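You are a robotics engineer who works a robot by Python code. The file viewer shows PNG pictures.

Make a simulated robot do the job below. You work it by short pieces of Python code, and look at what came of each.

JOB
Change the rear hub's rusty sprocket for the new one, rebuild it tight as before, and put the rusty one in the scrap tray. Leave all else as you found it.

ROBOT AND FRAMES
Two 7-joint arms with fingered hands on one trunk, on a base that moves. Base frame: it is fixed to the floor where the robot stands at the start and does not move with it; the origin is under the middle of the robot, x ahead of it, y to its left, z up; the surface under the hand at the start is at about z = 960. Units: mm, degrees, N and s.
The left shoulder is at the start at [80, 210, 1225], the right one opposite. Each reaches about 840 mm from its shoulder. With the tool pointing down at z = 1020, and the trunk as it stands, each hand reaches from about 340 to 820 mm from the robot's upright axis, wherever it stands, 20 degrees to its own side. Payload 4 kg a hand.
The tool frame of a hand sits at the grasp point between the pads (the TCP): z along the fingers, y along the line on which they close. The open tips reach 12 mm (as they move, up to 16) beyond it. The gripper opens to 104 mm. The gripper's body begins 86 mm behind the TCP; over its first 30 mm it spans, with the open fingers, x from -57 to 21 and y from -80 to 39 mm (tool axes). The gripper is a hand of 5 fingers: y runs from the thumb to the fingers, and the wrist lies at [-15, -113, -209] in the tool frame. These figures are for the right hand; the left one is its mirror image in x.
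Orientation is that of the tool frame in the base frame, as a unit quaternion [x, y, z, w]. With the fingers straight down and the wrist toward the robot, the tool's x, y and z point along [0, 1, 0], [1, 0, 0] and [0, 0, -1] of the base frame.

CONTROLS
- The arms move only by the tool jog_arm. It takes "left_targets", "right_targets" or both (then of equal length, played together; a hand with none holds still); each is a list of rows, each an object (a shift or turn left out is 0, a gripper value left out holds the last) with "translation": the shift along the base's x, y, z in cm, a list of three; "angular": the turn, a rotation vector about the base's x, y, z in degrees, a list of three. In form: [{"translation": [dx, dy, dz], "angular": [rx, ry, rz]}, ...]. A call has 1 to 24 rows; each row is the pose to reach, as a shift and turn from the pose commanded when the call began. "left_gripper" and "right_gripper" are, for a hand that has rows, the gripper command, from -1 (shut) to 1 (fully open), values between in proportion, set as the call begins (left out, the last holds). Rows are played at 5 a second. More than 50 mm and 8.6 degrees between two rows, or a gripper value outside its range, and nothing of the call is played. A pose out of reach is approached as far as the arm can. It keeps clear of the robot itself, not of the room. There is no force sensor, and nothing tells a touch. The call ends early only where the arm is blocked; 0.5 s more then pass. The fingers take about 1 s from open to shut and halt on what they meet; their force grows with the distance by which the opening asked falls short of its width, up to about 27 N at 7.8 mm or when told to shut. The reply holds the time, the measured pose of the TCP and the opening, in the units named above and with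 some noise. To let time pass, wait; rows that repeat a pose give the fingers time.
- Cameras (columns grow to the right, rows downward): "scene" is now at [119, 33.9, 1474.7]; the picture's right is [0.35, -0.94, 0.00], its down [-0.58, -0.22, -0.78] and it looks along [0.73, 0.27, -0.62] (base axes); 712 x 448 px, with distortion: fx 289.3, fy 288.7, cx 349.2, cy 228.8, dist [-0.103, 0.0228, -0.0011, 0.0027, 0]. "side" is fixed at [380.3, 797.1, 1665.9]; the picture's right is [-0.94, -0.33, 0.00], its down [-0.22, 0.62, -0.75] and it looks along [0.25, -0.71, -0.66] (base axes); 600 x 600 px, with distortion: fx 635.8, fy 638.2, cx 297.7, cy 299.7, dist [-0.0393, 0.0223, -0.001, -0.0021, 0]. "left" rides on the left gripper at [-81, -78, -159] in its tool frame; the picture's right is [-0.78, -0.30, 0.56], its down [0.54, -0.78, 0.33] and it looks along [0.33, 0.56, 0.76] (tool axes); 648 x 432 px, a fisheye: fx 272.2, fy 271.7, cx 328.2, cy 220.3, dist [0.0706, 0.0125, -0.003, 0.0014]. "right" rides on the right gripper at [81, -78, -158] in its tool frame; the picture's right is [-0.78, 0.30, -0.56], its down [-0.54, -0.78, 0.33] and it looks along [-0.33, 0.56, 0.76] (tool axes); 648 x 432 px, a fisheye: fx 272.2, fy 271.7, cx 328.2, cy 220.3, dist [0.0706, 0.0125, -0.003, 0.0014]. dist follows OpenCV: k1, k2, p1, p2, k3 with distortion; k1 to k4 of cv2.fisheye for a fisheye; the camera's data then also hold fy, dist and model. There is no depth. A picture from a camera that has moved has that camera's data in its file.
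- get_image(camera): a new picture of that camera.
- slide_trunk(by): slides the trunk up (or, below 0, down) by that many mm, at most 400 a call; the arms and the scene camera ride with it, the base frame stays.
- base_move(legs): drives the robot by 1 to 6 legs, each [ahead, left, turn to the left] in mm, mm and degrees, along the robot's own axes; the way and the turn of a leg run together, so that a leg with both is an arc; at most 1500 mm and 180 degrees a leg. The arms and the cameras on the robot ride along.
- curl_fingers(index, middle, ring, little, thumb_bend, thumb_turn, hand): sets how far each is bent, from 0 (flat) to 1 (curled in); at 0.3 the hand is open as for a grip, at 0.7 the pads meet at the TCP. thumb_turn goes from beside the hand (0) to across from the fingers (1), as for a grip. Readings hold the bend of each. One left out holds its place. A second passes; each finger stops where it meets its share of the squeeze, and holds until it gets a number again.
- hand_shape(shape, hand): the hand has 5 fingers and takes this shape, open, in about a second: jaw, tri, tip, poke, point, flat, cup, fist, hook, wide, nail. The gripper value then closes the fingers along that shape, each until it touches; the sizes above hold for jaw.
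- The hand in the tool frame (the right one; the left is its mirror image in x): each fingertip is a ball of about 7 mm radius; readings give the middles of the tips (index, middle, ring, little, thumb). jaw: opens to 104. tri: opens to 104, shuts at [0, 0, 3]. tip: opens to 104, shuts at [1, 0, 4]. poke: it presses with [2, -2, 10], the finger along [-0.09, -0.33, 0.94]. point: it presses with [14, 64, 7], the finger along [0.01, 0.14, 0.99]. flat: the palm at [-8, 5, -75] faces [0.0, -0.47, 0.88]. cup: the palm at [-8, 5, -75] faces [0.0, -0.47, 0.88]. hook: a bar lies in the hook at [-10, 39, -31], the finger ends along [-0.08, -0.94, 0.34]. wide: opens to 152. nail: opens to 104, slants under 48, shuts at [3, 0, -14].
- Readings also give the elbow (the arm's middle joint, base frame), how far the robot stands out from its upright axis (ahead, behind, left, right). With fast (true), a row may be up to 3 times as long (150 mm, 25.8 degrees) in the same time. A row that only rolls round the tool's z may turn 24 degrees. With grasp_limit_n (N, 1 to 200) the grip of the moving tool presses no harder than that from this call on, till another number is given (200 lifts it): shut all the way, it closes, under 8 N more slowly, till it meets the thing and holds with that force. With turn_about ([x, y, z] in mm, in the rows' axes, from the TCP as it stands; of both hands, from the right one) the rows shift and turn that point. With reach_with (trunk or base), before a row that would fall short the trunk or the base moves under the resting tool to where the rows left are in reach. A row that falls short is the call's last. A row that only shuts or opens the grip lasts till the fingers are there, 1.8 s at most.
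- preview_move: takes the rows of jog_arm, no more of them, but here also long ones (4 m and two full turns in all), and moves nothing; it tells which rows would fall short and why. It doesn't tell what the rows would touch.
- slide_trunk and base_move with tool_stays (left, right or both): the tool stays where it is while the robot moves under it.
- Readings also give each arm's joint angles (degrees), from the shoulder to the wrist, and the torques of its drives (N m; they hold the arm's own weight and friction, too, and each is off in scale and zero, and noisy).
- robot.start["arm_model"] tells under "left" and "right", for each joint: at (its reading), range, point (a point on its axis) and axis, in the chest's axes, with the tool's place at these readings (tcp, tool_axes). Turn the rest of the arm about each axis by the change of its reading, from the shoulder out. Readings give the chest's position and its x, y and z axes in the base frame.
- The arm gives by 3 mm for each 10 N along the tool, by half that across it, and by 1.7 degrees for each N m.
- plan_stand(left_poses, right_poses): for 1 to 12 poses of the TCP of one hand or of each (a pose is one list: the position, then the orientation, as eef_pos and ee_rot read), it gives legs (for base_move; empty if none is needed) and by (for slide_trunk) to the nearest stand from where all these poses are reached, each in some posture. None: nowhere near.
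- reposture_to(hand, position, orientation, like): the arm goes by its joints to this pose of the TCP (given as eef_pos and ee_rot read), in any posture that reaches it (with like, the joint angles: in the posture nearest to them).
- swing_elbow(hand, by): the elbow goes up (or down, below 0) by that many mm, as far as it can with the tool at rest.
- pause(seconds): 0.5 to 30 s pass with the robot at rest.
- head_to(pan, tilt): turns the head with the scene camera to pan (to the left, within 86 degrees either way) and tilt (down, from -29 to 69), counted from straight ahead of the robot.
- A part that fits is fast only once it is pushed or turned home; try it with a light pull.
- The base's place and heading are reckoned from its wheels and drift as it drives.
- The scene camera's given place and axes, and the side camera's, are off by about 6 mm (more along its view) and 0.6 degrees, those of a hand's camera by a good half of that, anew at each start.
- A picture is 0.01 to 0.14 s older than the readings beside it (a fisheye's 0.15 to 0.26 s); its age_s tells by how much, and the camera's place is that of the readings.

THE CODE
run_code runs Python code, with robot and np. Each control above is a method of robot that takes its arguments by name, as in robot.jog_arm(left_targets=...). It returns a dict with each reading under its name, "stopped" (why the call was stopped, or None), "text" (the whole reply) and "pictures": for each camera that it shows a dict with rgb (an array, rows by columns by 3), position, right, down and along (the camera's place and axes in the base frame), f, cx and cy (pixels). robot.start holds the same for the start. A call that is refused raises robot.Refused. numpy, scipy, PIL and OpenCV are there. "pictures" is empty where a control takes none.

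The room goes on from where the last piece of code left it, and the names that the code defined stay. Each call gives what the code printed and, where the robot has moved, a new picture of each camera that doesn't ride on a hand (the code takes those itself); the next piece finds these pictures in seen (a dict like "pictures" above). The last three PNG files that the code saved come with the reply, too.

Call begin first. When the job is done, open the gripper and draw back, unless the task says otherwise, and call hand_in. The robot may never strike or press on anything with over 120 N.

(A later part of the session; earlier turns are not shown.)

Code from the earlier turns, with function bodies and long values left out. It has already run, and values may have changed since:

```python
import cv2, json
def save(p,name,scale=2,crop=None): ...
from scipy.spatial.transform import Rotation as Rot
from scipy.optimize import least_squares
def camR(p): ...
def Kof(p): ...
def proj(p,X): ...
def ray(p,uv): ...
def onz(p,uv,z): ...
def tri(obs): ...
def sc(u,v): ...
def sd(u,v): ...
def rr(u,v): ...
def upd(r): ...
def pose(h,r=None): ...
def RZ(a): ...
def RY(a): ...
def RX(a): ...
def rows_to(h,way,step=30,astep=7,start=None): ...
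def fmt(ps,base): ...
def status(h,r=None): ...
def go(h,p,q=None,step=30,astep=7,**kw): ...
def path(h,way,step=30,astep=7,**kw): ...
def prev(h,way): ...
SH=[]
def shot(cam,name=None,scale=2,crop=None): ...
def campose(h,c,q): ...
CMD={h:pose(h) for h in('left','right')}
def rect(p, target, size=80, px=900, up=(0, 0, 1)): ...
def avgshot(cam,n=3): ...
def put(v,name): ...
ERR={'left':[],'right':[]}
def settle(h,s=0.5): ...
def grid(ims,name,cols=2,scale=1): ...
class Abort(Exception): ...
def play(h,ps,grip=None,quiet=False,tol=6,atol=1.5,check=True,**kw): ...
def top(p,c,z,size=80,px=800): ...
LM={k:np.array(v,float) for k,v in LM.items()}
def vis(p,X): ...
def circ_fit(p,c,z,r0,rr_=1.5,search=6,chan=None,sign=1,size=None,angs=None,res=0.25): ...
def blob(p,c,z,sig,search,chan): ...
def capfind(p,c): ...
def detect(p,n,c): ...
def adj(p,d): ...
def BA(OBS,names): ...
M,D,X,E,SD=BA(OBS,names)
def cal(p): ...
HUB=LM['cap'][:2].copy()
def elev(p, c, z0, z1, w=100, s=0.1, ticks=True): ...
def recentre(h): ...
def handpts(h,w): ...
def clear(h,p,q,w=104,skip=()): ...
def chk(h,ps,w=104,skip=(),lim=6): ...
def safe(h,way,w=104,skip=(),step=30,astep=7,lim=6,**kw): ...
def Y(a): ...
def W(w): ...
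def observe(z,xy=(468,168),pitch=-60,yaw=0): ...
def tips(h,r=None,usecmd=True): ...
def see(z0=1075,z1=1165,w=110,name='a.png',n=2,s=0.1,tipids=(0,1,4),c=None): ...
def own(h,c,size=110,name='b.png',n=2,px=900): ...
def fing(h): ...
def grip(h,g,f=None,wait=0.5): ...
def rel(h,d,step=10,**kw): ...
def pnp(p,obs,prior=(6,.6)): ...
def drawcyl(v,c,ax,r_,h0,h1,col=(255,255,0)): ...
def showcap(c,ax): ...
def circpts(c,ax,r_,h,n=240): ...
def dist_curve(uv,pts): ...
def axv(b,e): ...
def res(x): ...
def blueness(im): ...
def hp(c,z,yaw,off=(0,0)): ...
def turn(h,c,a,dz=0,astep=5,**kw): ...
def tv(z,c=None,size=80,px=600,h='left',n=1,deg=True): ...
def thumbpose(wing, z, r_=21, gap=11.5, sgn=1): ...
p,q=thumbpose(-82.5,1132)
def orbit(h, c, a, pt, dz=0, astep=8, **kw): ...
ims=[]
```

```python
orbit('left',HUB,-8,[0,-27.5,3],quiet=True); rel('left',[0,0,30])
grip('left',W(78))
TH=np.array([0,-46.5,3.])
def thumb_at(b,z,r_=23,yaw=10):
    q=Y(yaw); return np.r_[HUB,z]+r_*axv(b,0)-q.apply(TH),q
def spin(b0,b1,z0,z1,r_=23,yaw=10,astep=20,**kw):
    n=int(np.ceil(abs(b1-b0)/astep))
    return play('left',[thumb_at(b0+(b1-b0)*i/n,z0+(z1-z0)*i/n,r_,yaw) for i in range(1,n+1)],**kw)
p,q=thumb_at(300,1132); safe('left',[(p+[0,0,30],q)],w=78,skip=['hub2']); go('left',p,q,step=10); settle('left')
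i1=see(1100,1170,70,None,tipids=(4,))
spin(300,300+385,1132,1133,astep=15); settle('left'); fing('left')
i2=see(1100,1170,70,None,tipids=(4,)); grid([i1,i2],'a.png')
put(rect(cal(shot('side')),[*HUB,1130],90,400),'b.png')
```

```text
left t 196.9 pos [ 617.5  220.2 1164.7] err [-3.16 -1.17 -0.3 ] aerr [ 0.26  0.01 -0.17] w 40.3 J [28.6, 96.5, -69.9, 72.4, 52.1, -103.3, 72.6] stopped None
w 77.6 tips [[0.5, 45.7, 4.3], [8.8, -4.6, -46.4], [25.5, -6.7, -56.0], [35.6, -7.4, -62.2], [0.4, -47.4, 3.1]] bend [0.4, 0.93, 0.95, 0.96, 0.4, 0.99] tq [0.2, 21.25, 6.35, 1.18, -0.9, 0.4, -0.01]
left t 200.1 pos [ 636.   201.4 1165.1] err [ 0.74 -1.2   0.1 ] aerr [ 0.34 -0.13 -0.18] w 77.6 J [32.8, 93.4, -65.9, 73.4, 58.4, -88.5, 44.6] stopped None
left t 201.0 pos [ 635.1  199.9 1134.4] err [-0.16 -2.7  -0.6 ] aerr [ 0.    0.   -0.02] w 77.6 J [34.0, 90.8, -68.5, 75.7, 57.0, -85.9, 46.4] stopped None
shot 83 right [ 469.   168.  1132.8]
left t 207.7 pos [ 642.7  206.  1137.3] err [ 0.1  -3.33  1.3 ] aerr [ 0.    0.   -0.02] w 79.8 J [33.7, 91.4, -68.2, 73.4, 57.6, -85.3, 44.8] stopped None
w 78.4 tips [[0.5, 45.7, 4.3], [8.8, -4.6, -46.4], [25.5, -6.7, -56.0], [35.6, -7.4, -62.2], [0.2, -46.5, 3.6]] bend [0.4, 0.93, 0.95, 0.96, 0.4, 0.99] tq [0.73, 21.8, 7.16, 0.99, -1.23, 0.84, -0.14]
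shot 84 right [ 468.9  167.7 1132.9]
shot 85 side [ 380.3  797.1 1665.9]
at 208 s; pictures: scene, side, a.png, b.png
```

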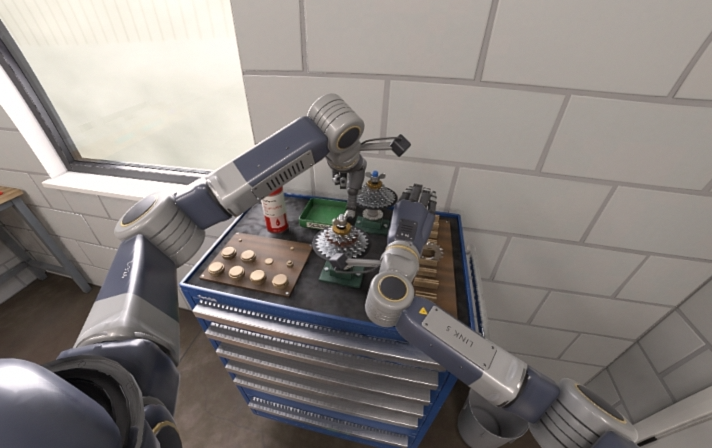

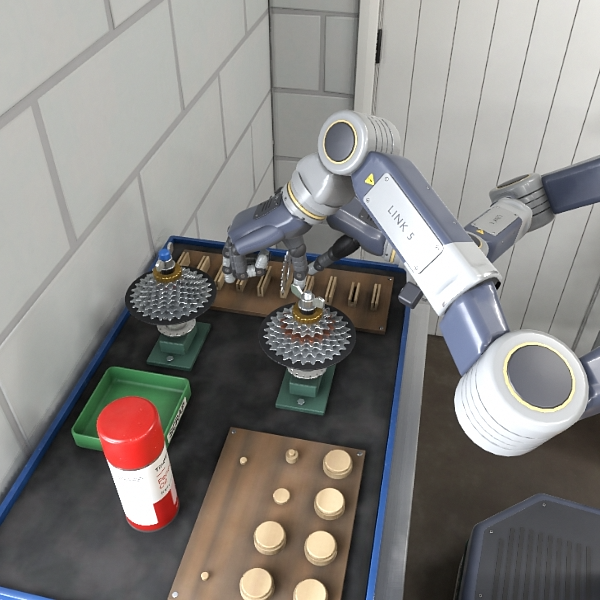

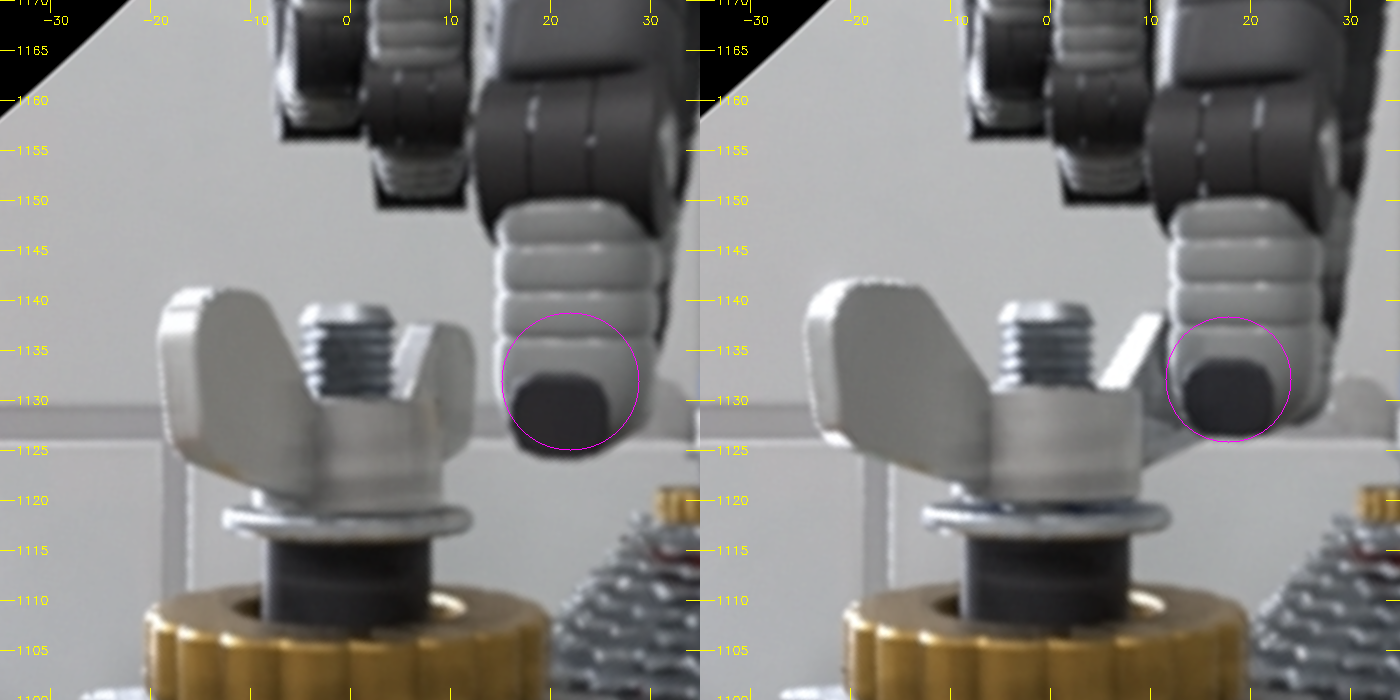

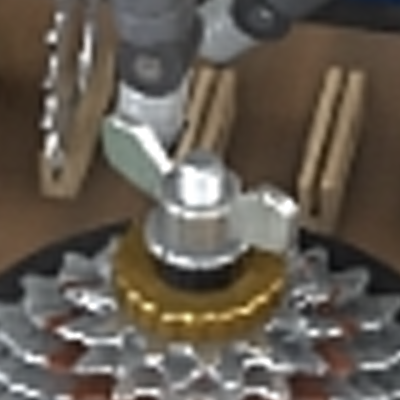

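```python
print(np.array(ERR['left'][8:]))
ERR['left']=[e for i,e in enumerate(ERR['left'][8:]) if i not in(2,len(ERR['left'])-9)]; print(np.mean(ERR['left'],0)); recentre('left')
B=685.; Zs=1133.; ims=[]
for k in range(2):
    spin(B,B+720,Zs,Zs+2,astep=15); B+=720; Zs+=2; upd(robot.pause(seconds=0.5)); fing('left')
    ims.append(see(1105,1165,70,None,tipids=(4,)))
grid(ims,'a.png')
```

```text
[[ 0.64  0.15  1.6   0.09  0.07  0.02]
 [ 0.14 -1.55  0.8   0.09  0.07  0.02]
 [ 1.14 -1.85 -2.3   0.01  0.16  0.02]
 [ 1.4   1.5   0.5  -0.25 -0.04 -0.11]
 [-1.   -1.    0.8   0.08 -0.24 -0.16]
 [-0.9  -2.9   0.1   0.03  0.36  0.08]
 [ 2.43 -1.67  0.2   0.09 -0.08 -0.12]
 [ 0.43 -1.07  1.6   0.09 -0.08 -0.12]
 [-0.47 -0.92 -0.4   0.08  0.09  0.04]
 [-0.16 -2.6  -0.4   0.    0.   -0.02]
 [ 0.   -3.23  1.1   0.09 -0.07  0.07]]
[ 0.28 -1.12  0.53  0.03  0.02 -0.04]
left t 219.0 pos [ 643.   207.5 1136.2] err [ 0.4  -1.83 -1.8 ] aerr [ 0.    0.   -0.02] w 77.0 J [33.9, 91.8, -68.4, 73.1, 58.1, -85.1, 44.6] stopped None
w 76.6 tips [[0.5, 45.7, 4.3], [8.8, -4.6, -46.4], [25.5, -6.7, -56.0], [35.6, -7.4, -62.2], [-1.4, -44.6, 3.8]] bend [0.4, 0.93, 0.95, 0.96, 0.41, 0.99] tq [0.78, 21.78, 6.93, 0.84, -1.18, 0.67, -0.1]
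shot 86 right [ 469.   167.7 1132.9]
left t 230.3 pos [ 641.8  209.2 1139.6] err [-0.8  -0.13 -0.4 ] aerr [ 0.    0.   -0.18] w 79.7 J [33.9, 91.8, -67.8, 73.2, 57.9, -85.7, 44.3] stopped None
w 79.7 tips [[0.5, 45.7, 4.3], [8.8, -4.6, -46.4], [25.5, -6.7, -56.0], [35.6, -7.4, -62.2], [-0.4, -46.7, 3.1]] bend [0.4, 0.93, 0.95, 0.96, 0.39, 0.99] tq [0.28, 21.13, 6.88, 1.71, -0.66, 0.76, -0.01]
shot 87 right [ 469.   168.1 1132.8]
at 231 s; pictures: scene, side, a.png
```

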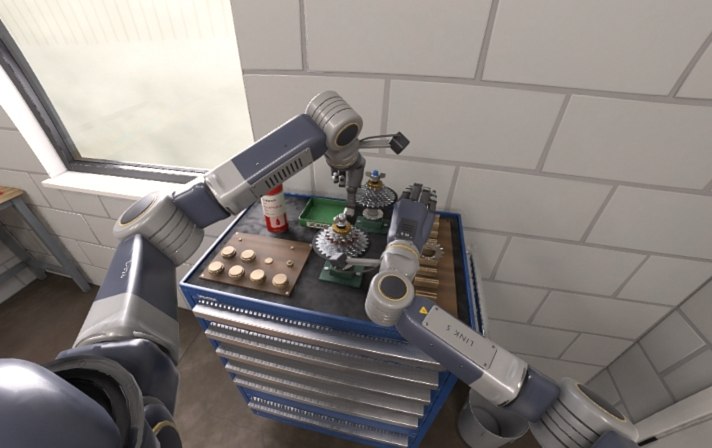

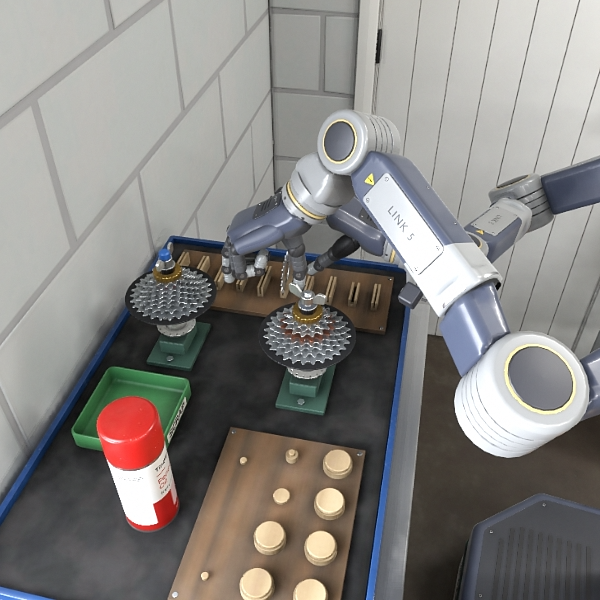

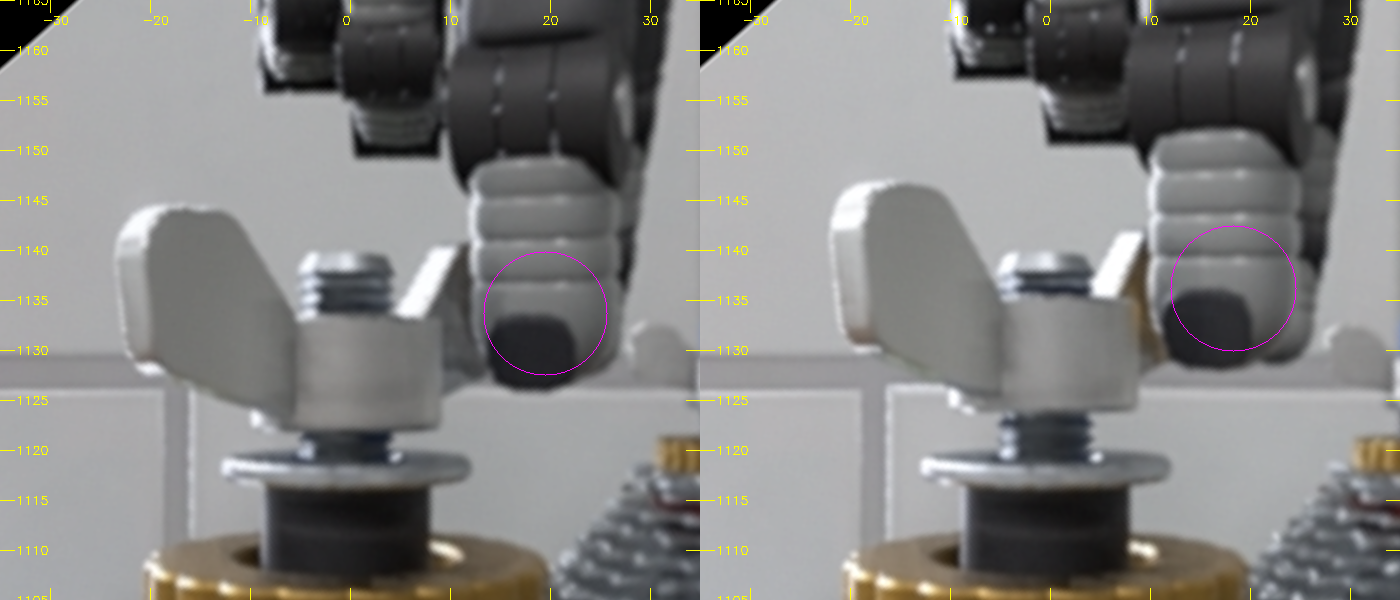

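```python
ims=[]
for k in range(2):
    spin(B,B+1080,Zs+.5,Zs+3.5,astep=18); B+=1080; Zs+=3; upd(robot.pause(seconds=0.5))
    ims.append(see(1110,1170,70,None,tipids=(4,)))
grid(ims,'a.png'); print(B,Zs)
```

```text
left t 244.2 pos [ 641.7  209.2 1143. ] err [-0.9  -0.13 -0.5 ] aerr [ 0.    0.   -0.02] w 79.7 J [33.9, 91.5, -68.0, 73.4, 57.8, -85.5, 44.4] stopped None
shot 88 right [ 469.   168.1 1132.8]
left t 257.9 pos [ 642.6  210.4 1146.7] err [0.   1.07 0.2 ] aerr [-0.09  0.07 -0.02] w 79.7 J [33.8, 93.3, -67.8, 72.3, 59.4, -85.9, 44.0] stopped None
shot 89 right [ 469.   168.1 1132.8]
4285.0 1143.0
at 258 s; pictures: scene, side, a.png
```

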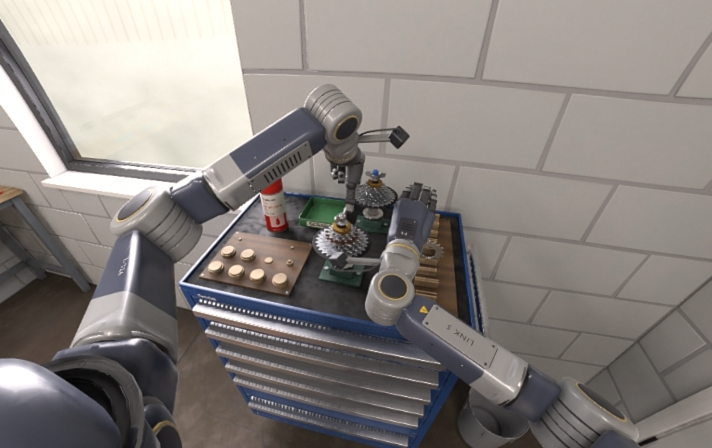

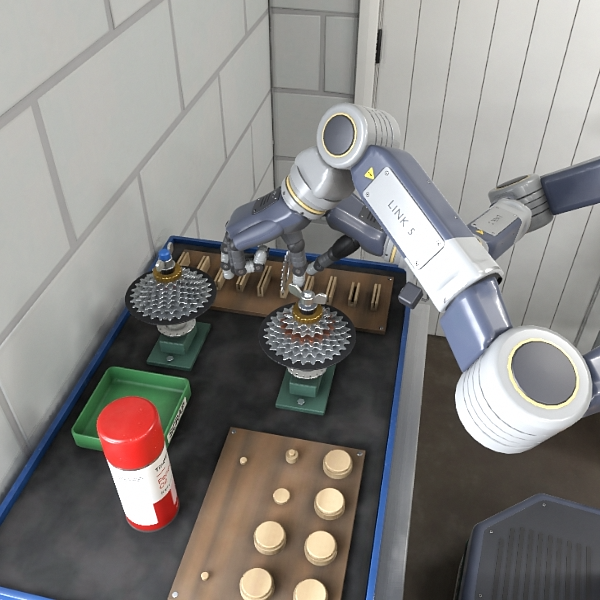

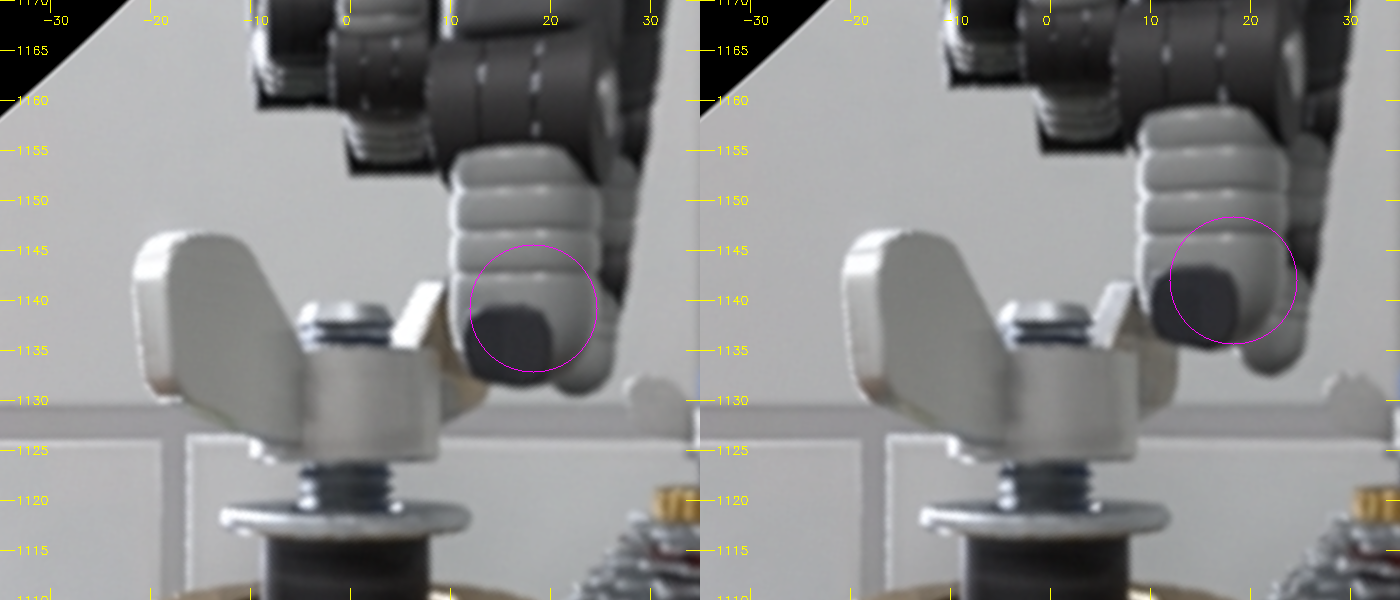

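```python
spin(B,B+66,1139,1138,astep=8); B+=66
spin(B,B-15,1138,1138,quiet=True); rel('left',[0,0,35])
go('left',*hp(HUB,1185,-30,(0,1)))
upd(robot.hand_shape(shape='tri',hand='left')); grip('left',W(36),6,1)
settle('left'); grid([tv(1144.5,n=2),see(1110,1170,60,None)],'a.png')
```

```text
left t 260.4 pos [ 643.1  235.  1141.1] err [-0.37  0.63  0.1 ] aerr [-0.09  0.07 -0.02] w 79.7 J [36.7, 91.9, -67.2, 72.7, 59.2, -84.8, 41.2] stopped None
left t 262.2 pos [ 642.8  229.3 1175.4] err [-3.06  0.44 -0.6 ] aerr [-0.09  0.07  0.07] w 79.7 J [35.0, 96.3, -65.6, 69.5, 61.9, -87.3, 40.1] stopped None
left t 263.9 pos [ 574.1  213.4 1182.7] err [-3.   -1.55 -2.3 ] aerr [ 0.   0.  -0.1] w 79.7 J [44.4, 89.8, -55.0, 79.5, 80.8, -87.2, 2.0] stopped None
w 36.3 tips [[-9.7, 25.4, 4.5], [9.8, 24.6, 3.9], [25.5, -6.7, -56.0], [35.6, -7.4, -62.2], [0.2, -25.8, 3.5]] bend [0.56, 0.56, 0.95, 0.96, 0.56, 1.0] tq [0.16, 19.63, 7.08, 1.9, 0.01, 1.07, 0.01]
shot 90 left [ 466.3  182.5 1342.7]
shot 91 right [ 469.   168.2 1132.8]
at 268 s; pictures: scene, side, a.png
```

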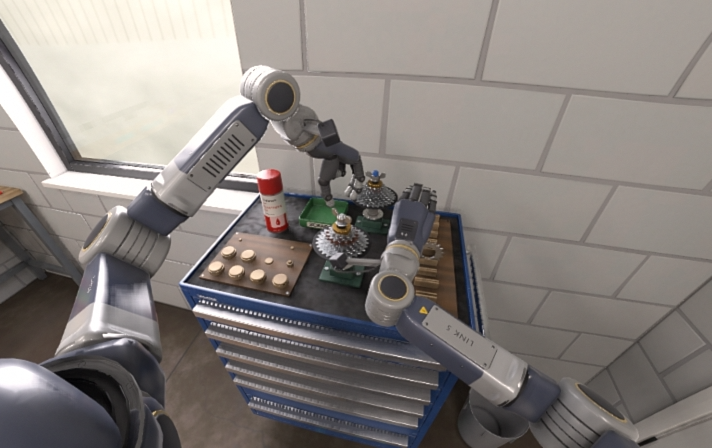

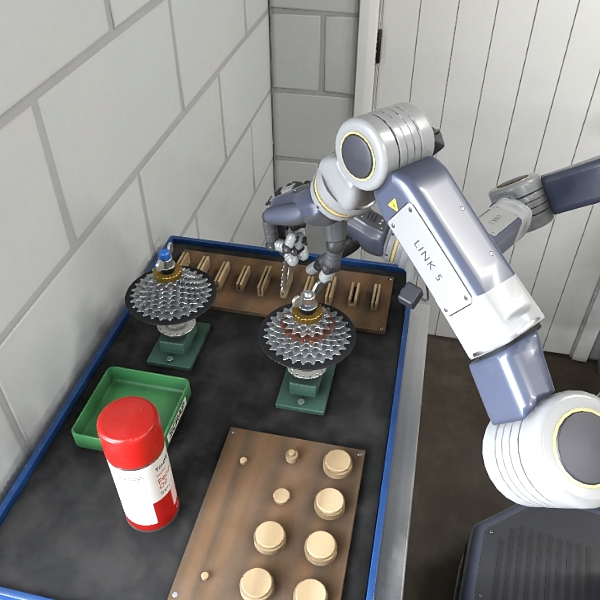

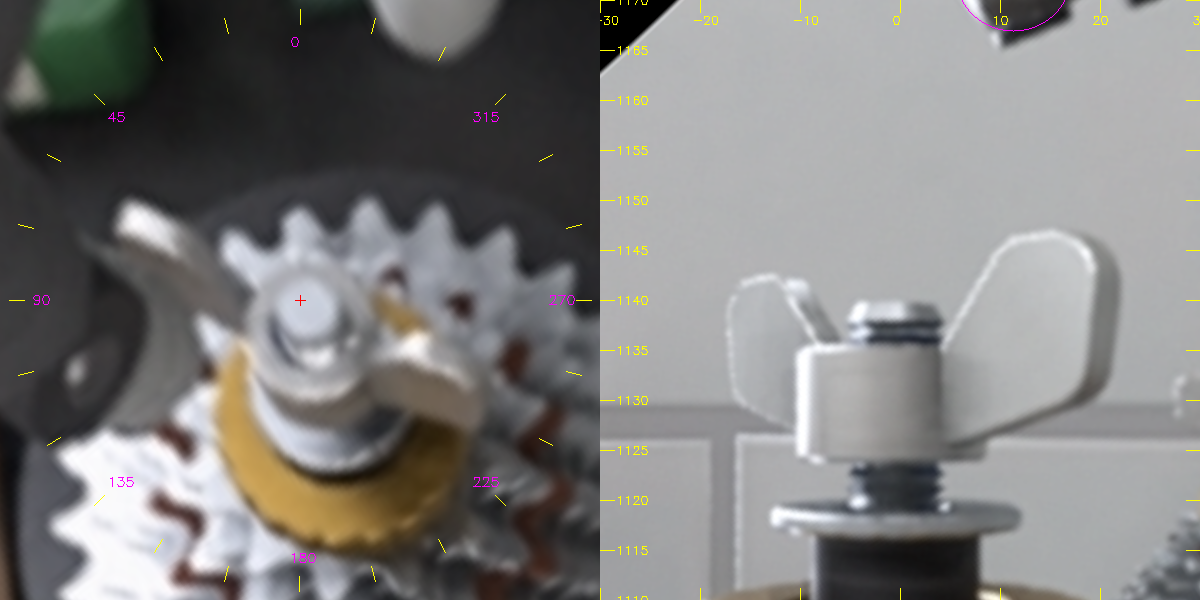

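```python
MT={}
for h in('left','right'):
    S_=[s for s in SH if s['cam']==h]
    t=np.mean([s['tool'][1].inv().apply(s['position']-s['tool'][0]) for s in S_],0)
    Rr=Rot.from_matrix([ (s['tool'][1].inv()*Rot.from_matrix(camR(s).T)).as_matrix() for s in S_]).mean()
    MT[h]=(t,Rr); print(h,t,Rr.as_matrix().T)
def calcmd(p,tool=None):
    h=p['cam']; P_,Q_=tool or p['cmd']; q=dict(p); q['position']=P_+Q_.apply(MT[h][0]); q['right'],q['down'],q['along']=(Q_*MT[h][1]).as_matrix().T
    return adj(q,M[h])
def tv(z,c=None,size=80,px=600,h='left',n=2,deg=True,circles=(),p=None):
    c=HUB if c is None else c
    im=top(calcmd(p or avgshot(h,n)),c,z,size,px).copy(); s=size/px; o=np.array([px/2-.5,px/2-.5])
    if deg:
        for a in range(0,360,15):
            d=np.array([-np.sin(np.radians(a)),-np.cos(np.radians(a))])
            cv2.line(im,tuple((o+d*px*.46).astype(int)),tuple((o+d*px*.485).astype(int)),(255,255,0),1)
            if a%45==0: cv2.putText(im,str(a),tuple((o+d*px*.43+[-10,4]).astype(int)),0,0.45,(255,0,255),1)
        cv2.drawMarker(im,(px//2,px//2),(255,0,0),0,10,1)
    for r_ in circles:
        for a in range(0,360,10): cv2.circle(im,tuple(np.round(o+r_/s*np.array([np.cos(np.radians(a)),np.sin(np.radians(a))])).astype(int)),1,(0,255,0),-1)
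    return im
go('left',*hp(HUB,1134.5,-26,(0,1)),step=10); settle('left')
i1=tv(1140.6,size=60,circles=[4]); i2=see(1110,1170,60,None)
grip('left',-1,6)
rel('left',[0,0,3],1); upd(robot.pause(seconds=0.5)); fing('left')
grid([i1,i2,tv(1140.6,size=60,circles=[4]),see(1110,1170,60,None)],'a.png')
```

```text
left [ -81.24  -78.81 -158.71] [[-0.78 -0.3   0.56]
 [ 0.54 -0.78  0.33]
 [ 0.33  0.56  0.76]]
right [  81.98  -78.75 -158.63] [[-0.78  0.3  -0.56]
 [-0.53 -0.78  0.33]
 [-0.33  0.56  0.76]]
left t 269.8 pos [ 574.5  215.1 1133.7] err [-2.56  0.21 -0.8 ] aerr [-0.26 -0.02 -0.09] w 35.6 J [46.8, 83.6, -59.5, 84.9, 75.1, -82.5, 6.7] stopped None
shot 92 left [ 469.4  177.3 1293.5]
shot 93 right [ 469.   168.2 1132.8]
w 12.6 tips [[-9.3, 13.1, 3.9], [8.6, 16.1, 4.2], [23.9, -7.5, -62.9], [36.0, -8.2, -68.3], [0.3, -12.1, 2.8]] bend [0.65, 0.63, 1.0, 1.0, 0.66, 1.0] tq [0.67, 19.53, 7.15, 2.11, -0.22, 0.72, -0.05]
left t 273.7 pos [ 575.2  215.6 1136.7] err [-1.86  0.71 -0.8 ] aerr [-0.26 -0.02 -0.15] w 12.5 J [46.5, 83.9, -59.2, 84.5, 75.3, -82.8, 6.5] stopped None
w 12.5 tips [[-9.3, 13.1, 3.9], [8.6, 16.1, 4.2], [25.0, -5.1, -64.5], [36.8, -6.0, -71.0], [0.3, -12.1, 2.8]] bend [0.65, 0.63, 1.0, 1.0, 0.66, 1.0] tq [0.51, 19.58, 7.6, 1.47, -0.55, 1.01, -0.09]
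shot 94 left [ 470.   178.6 1295.8]
shot 95 right [ 468.9  167.9 1132.8]
at 274 s; pictures: scene, side, a.png
```

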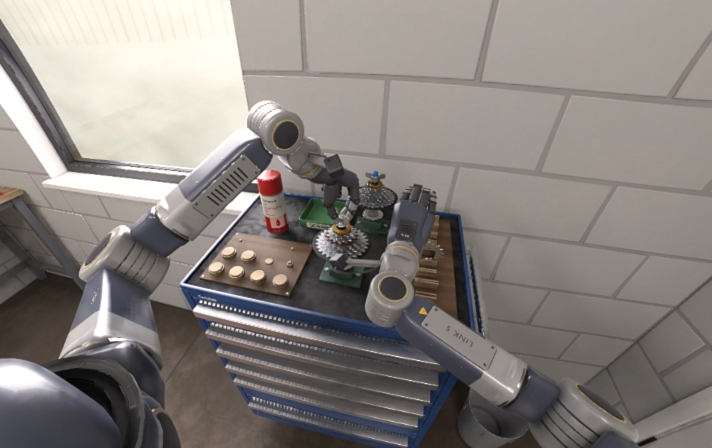

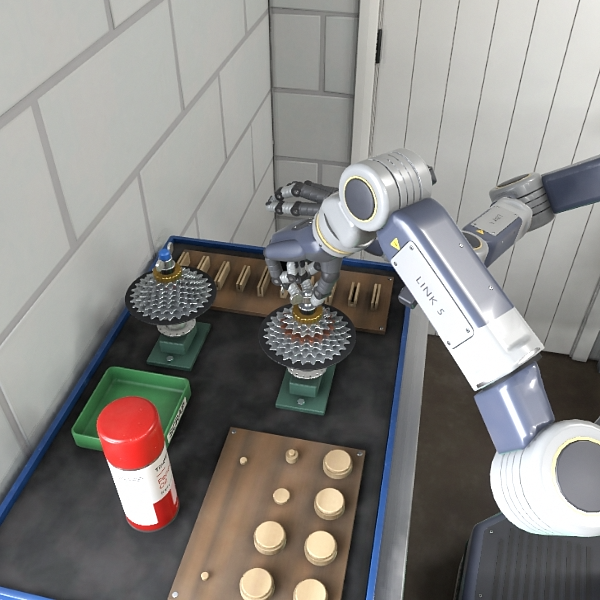

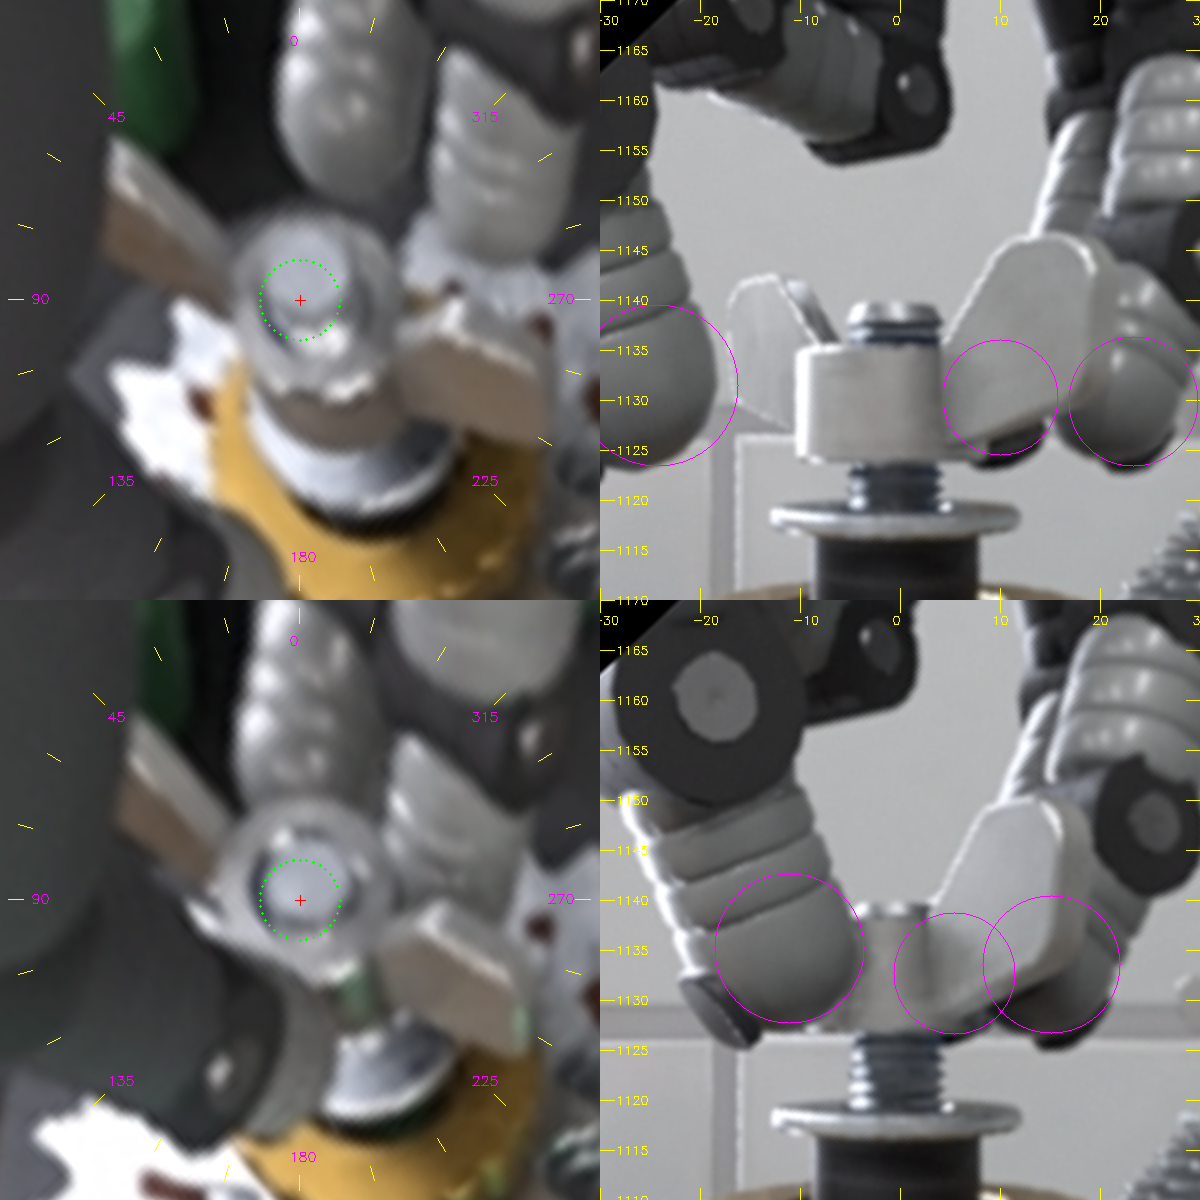

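```python
rel('left',[0,0,18],2); upd(robot.pause(seconds=0.5)); fing('left')
i1=see(1115,1185,70,None); i2=tv(1157.5,size=60,circles=[5,9.25],px=700)
upd(robot.pause(seconds=3)); fing('left')
grid([i1,i2,see(1115,1185,70,None),tv(1157.5,size=60,circles=[5,9.25],px=700)],'a.png')
```

```text
left t 276.3 pos [ 576.3  214.7 1154.7] err [-0.76 -0.19 -0.8 ] aerr [-0.26 -0.02 -0.09] w 12.4 J [45.7, 86.0, -57.7, 83.3, 76.5, -84.5, 6.6] stopped None
w 12.4 tips [[-9.3, 13.1, 3.9], [8.6, 16.1, 4.2], [25.0, -5.1, -64.5], [36.8, -6.0, -71.0], [0.3, -12.1, 2.8]] bend [0.65, 0.63, 1.0, 1.0, 0.66, 1.0] tq [0.26, 19.21, 7.4, 1.98, -0.04, 1.1, 0.01]
shot 96 right [ 469.   168.2 1132.7]
shot 97 left [ 469.1  177.6 1314.1]
w 12.4 tips [[-9.3, 13.1, 3.9], [8.6, 16.1, 4.2], [25.0, -5.1, -64.5], [36.8, -6.0, -71.0], [0.3, -12.1, 2.8]] bend [0.65, 0.63, 1.0, 1.0, 0.66, 1.0] tq [0.06, 19.36, 7.35, 1.91, -0.06, 1.09, 0.0]
shot 98 right [ 469.   168.2 1132.7]
shot 99 left [ 469.1  177.6 1314.1]
at 280 s; pictures: scene, side, a.png
```

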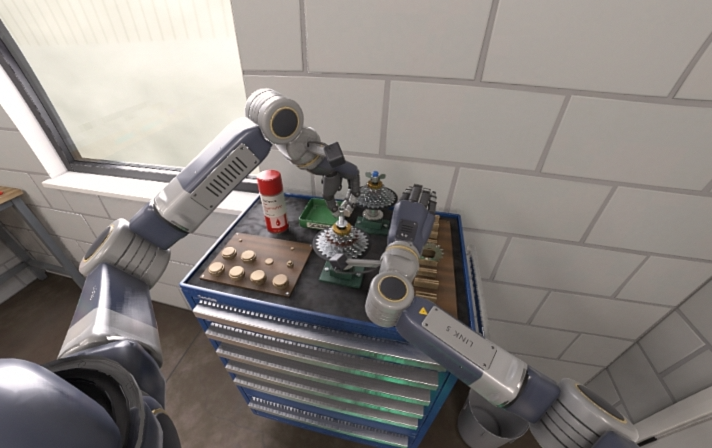

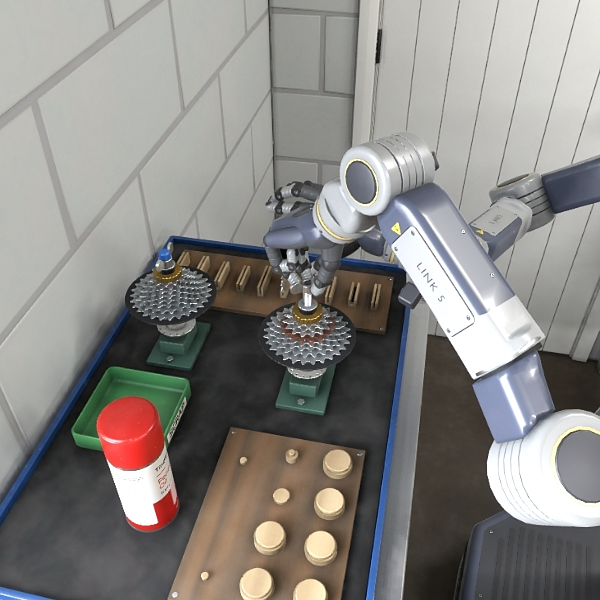

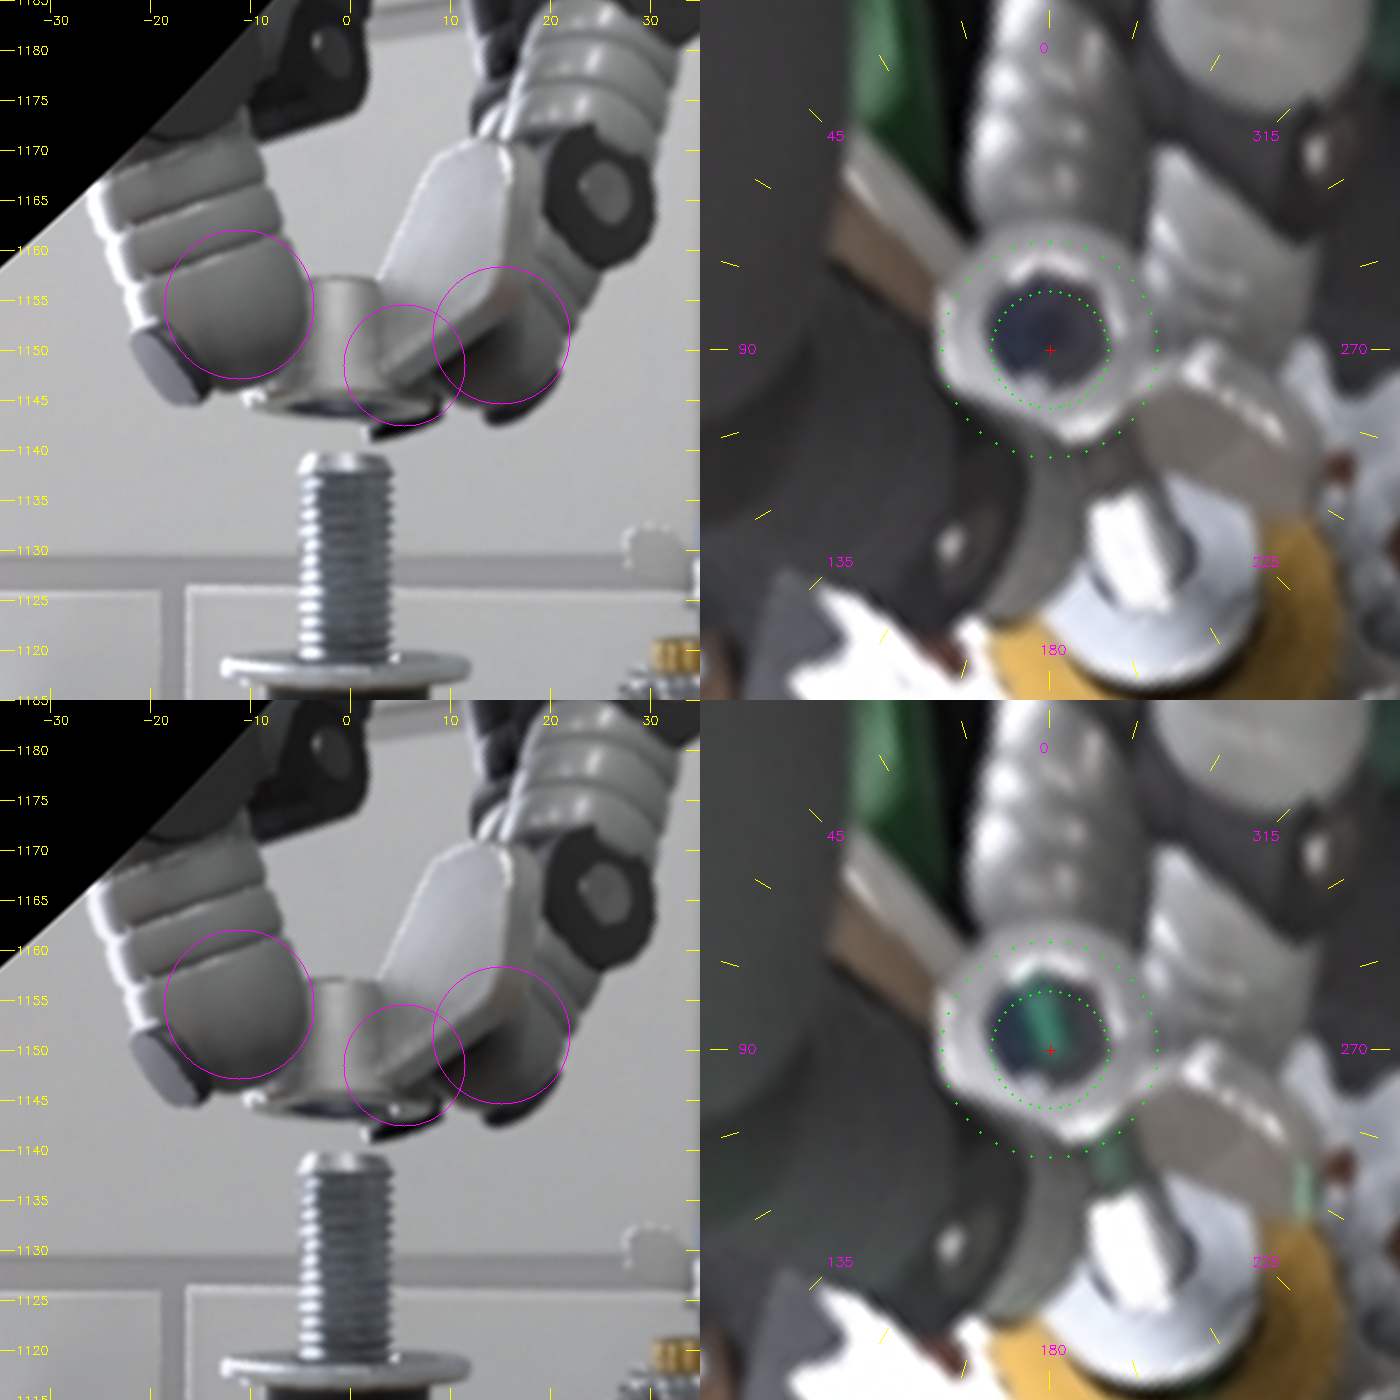

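```python
offN=(0.9,1.9)
P1=LM['sm1']
safe('left',[hp(HUB,1175,-26,offN),hp((600,330),1170,-26,offN),hp(P1,1100,-26,offN),hp(P1,1012,-26,offN)],w=14,skip=['hub2'],step=22); settle('left'); fing('left')
a=avgshot('left',2)
grid([tv(P1[2],P1,60,circles=[4],p=a),tv(1014,P1,60,circles=[5,9.25],p=a)],'a.png')
print(blob(calcmd(a),P1,P1[2],2.8,6,lambda im:im.mean(2))[0]-P1)
```

```text
left t 284.0 pos [ 606.3  372.6 1012.2] err [-2.44  1.61  0.2 ] aerr [-0.26 -0.02 -0.09] w 12.4 J [55.7, 71.1, -60.3, 65.3, 75.4, -73.3, -26.2] stopped None
w 12.4 tips [[-9.3, 13.1, 3.9], [8.6, 16.1, 4.2], [25.0, -5.1, -64.5], [36.8, -6.0, -71.0], [0.3, -12.1, 2.8]] bend [0.65, 0.63, 1.0, 1.0, 0.66, 1.0] tq [0.13, 21.66, 6.96, 5.2, 0.53, 0.98, 0.01]
shot 100 left [ 500.5  335.2 1172.3]
[ 2.12 -1.88  0.  ]
at 284 s; pictures: scene, side, a.png
```

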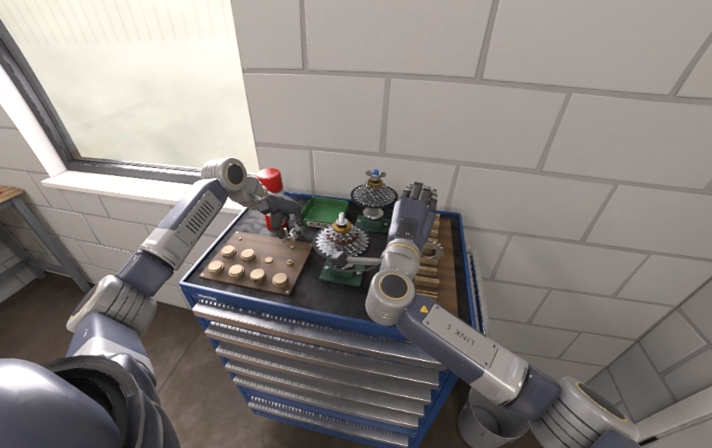

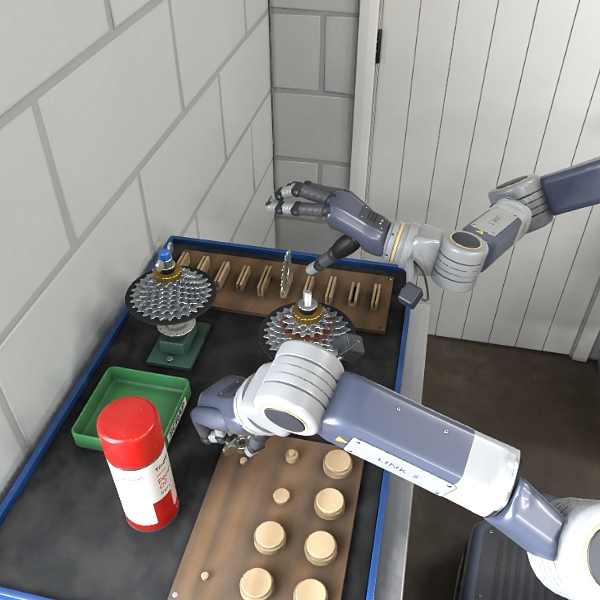

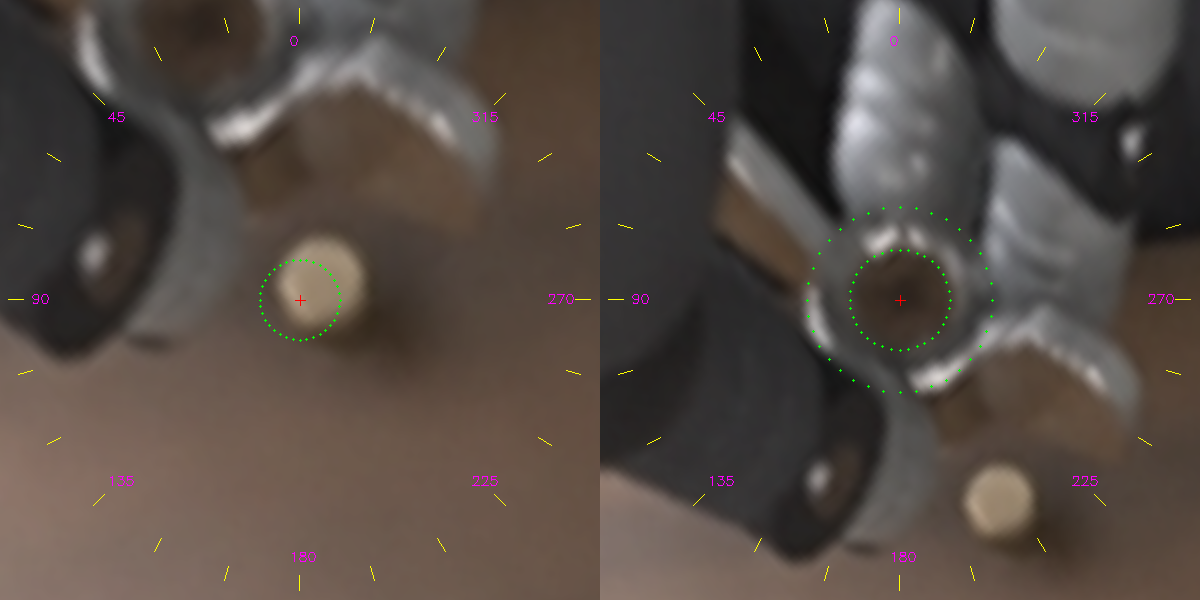

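```python
rel('left',[2.1,-1.9,0],quiet=True); rel('left',[0,0,-20],5); settle('left')
a=avgshot('left',2); i1=tv(P1[2],P1+[2.1,-1.9,0],60,circles=[4],p=a)
def locate(p,names=('A','B','C','D','E','F','mid','sm1','sm2','b1','b2','cap2','r1','r2'),verbose=True):
    # true camera pose from landmarks; returns the tool's offset from its command
    q=cal(p); ob=[]
    for n in names:
        if vis(q,LM[n]): ob.append((LM[n],detect(q,n,LM[n]),n))
    def res(d):
        qq=adj(q,d); e=((proj(qq,[o[0] for o in ob])-np.array([o[1] for o in ob]))/.3).ravel()
        return np.r_[np.sign(e)*np.sqrt(4*np.log1p(e**2/4)),d[:3]/1.2,d[3:]/.1]
    o=least_squares(res,np.zeros(6)); qq=adj(q,o.x); c=calcmd(p)
    Rd=camR(qq).T@camR(c); tcp=qq['position']+Rd@(p['cmd'][0]-c['position'])
    e=np.linalg.norm(proj(qq,[o_[0] for o_ in ob])-np.array([o_[1] for o_ in ob]),axis=1)
    if verbose: print('tcp',tcp,'minus cmd',tcp-p['cmd'][0],'rot',np.degrees(Rot.from_matrix(Rd).as_rotvec()),{o_[2]:round(x,1) for o_,x in zip(ob,e)})
    return qq,tcp
locate(a,('A','B','C','E','mid','b1','b2','cap2')); locate(SH[100],('A','B','C','E','mid','sm1','b1','b2','cap2'))
grid([i1,rect(cal(shot('side')),[*P1[:2],980],80,600)],'a.png')
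```

```text
left t 286.1 pos [609.5 367.9 991.6] err [-1.34 -1.19 -0.4 ] aerr [-0.19 -0.12 -0.15] w 12.4 J [55.1, 68.9, -60.9, 64.7, 74.0, -71.3, -27.1] stopped None
shot 101 left [ 504.5  330.9 1150.2]
tcp [610.36 369.3  991.35] minus cmd [-0.48  0.21 -0.65] rot [-0.05  0.04 -0.12] {'A': np.float64(1.4), 'mid': np.float64(0.2), 'b1': np.float64(0.5), 'b2': np.float64(0.1)}
tcp [ 606.46  373.21 1012.32] minus cmd [-2.28  2.21  0.32] rot [-0.1   0.07 -0.06] {'A': np.float64(1.5), 'B': np.float64(0.2), 'mid': np.float64(0.2), 'sm1': np.float64(0.2), 'b1': np.float64(0.3), 'b2': np.float64(0.2)}
shot 102 side [ 380.3  797.1 1665.9]
at 287 s; pictures: scene, side, a.png
```

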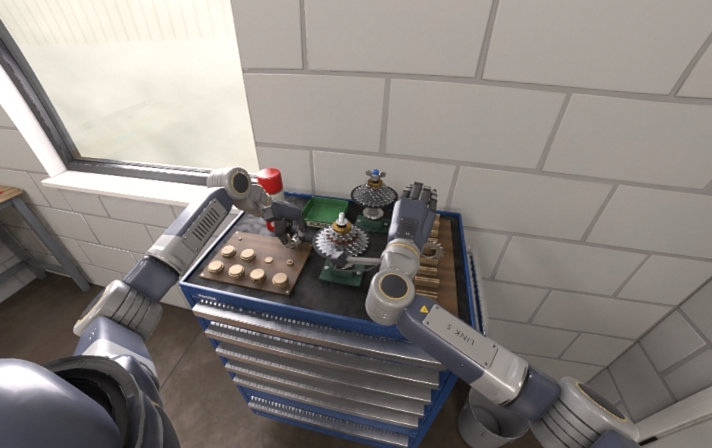

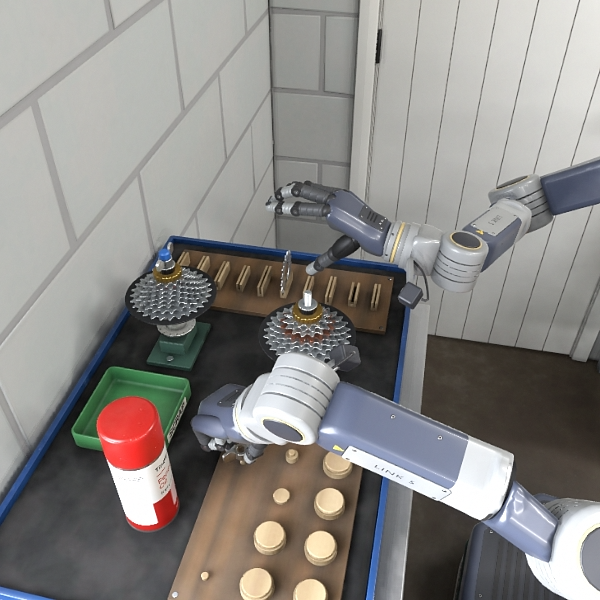

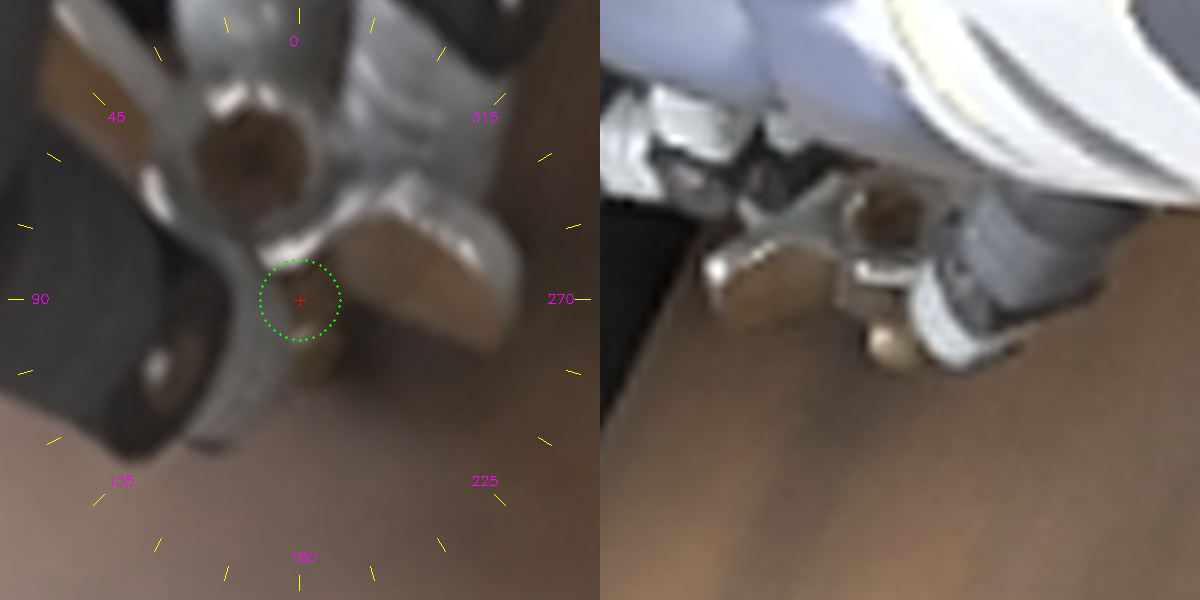

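```python
BN=('B','C','E','mid','b1','b2','cap2')
want=hp(P1,992,-26,offN)[0]
rel('left',[-1.5,1.6,-2],2); upd(robot.pause(seconds=0.5))
a=avgshot('left',2); _,t=locate(a,BN); print(t-want)
```

```text
left t 287.4 pos [607.9 372.3 990. ] err [-1.44  1.61  0.  ] aerr [-0.26 -0.02 -0.15] w 12.4 J [55.7, 69.0, -61.9, 64.6, 74.8, -70.7, -27.4] stopped None
shot 103 left [ 501.7  333.4 1149.2]
tcp [608.62 371.65 989.94] minus cmd [-0.73  0.96 -0.06] rot [-0.13 -0.   -0.08] {'mid': np.float64(0.3), 'b1': np.float64(0.1), 'b2': np.float64(0.2)}
[-0.13  0.66 -2.06]
at 288 s; pictures: scene, side
```

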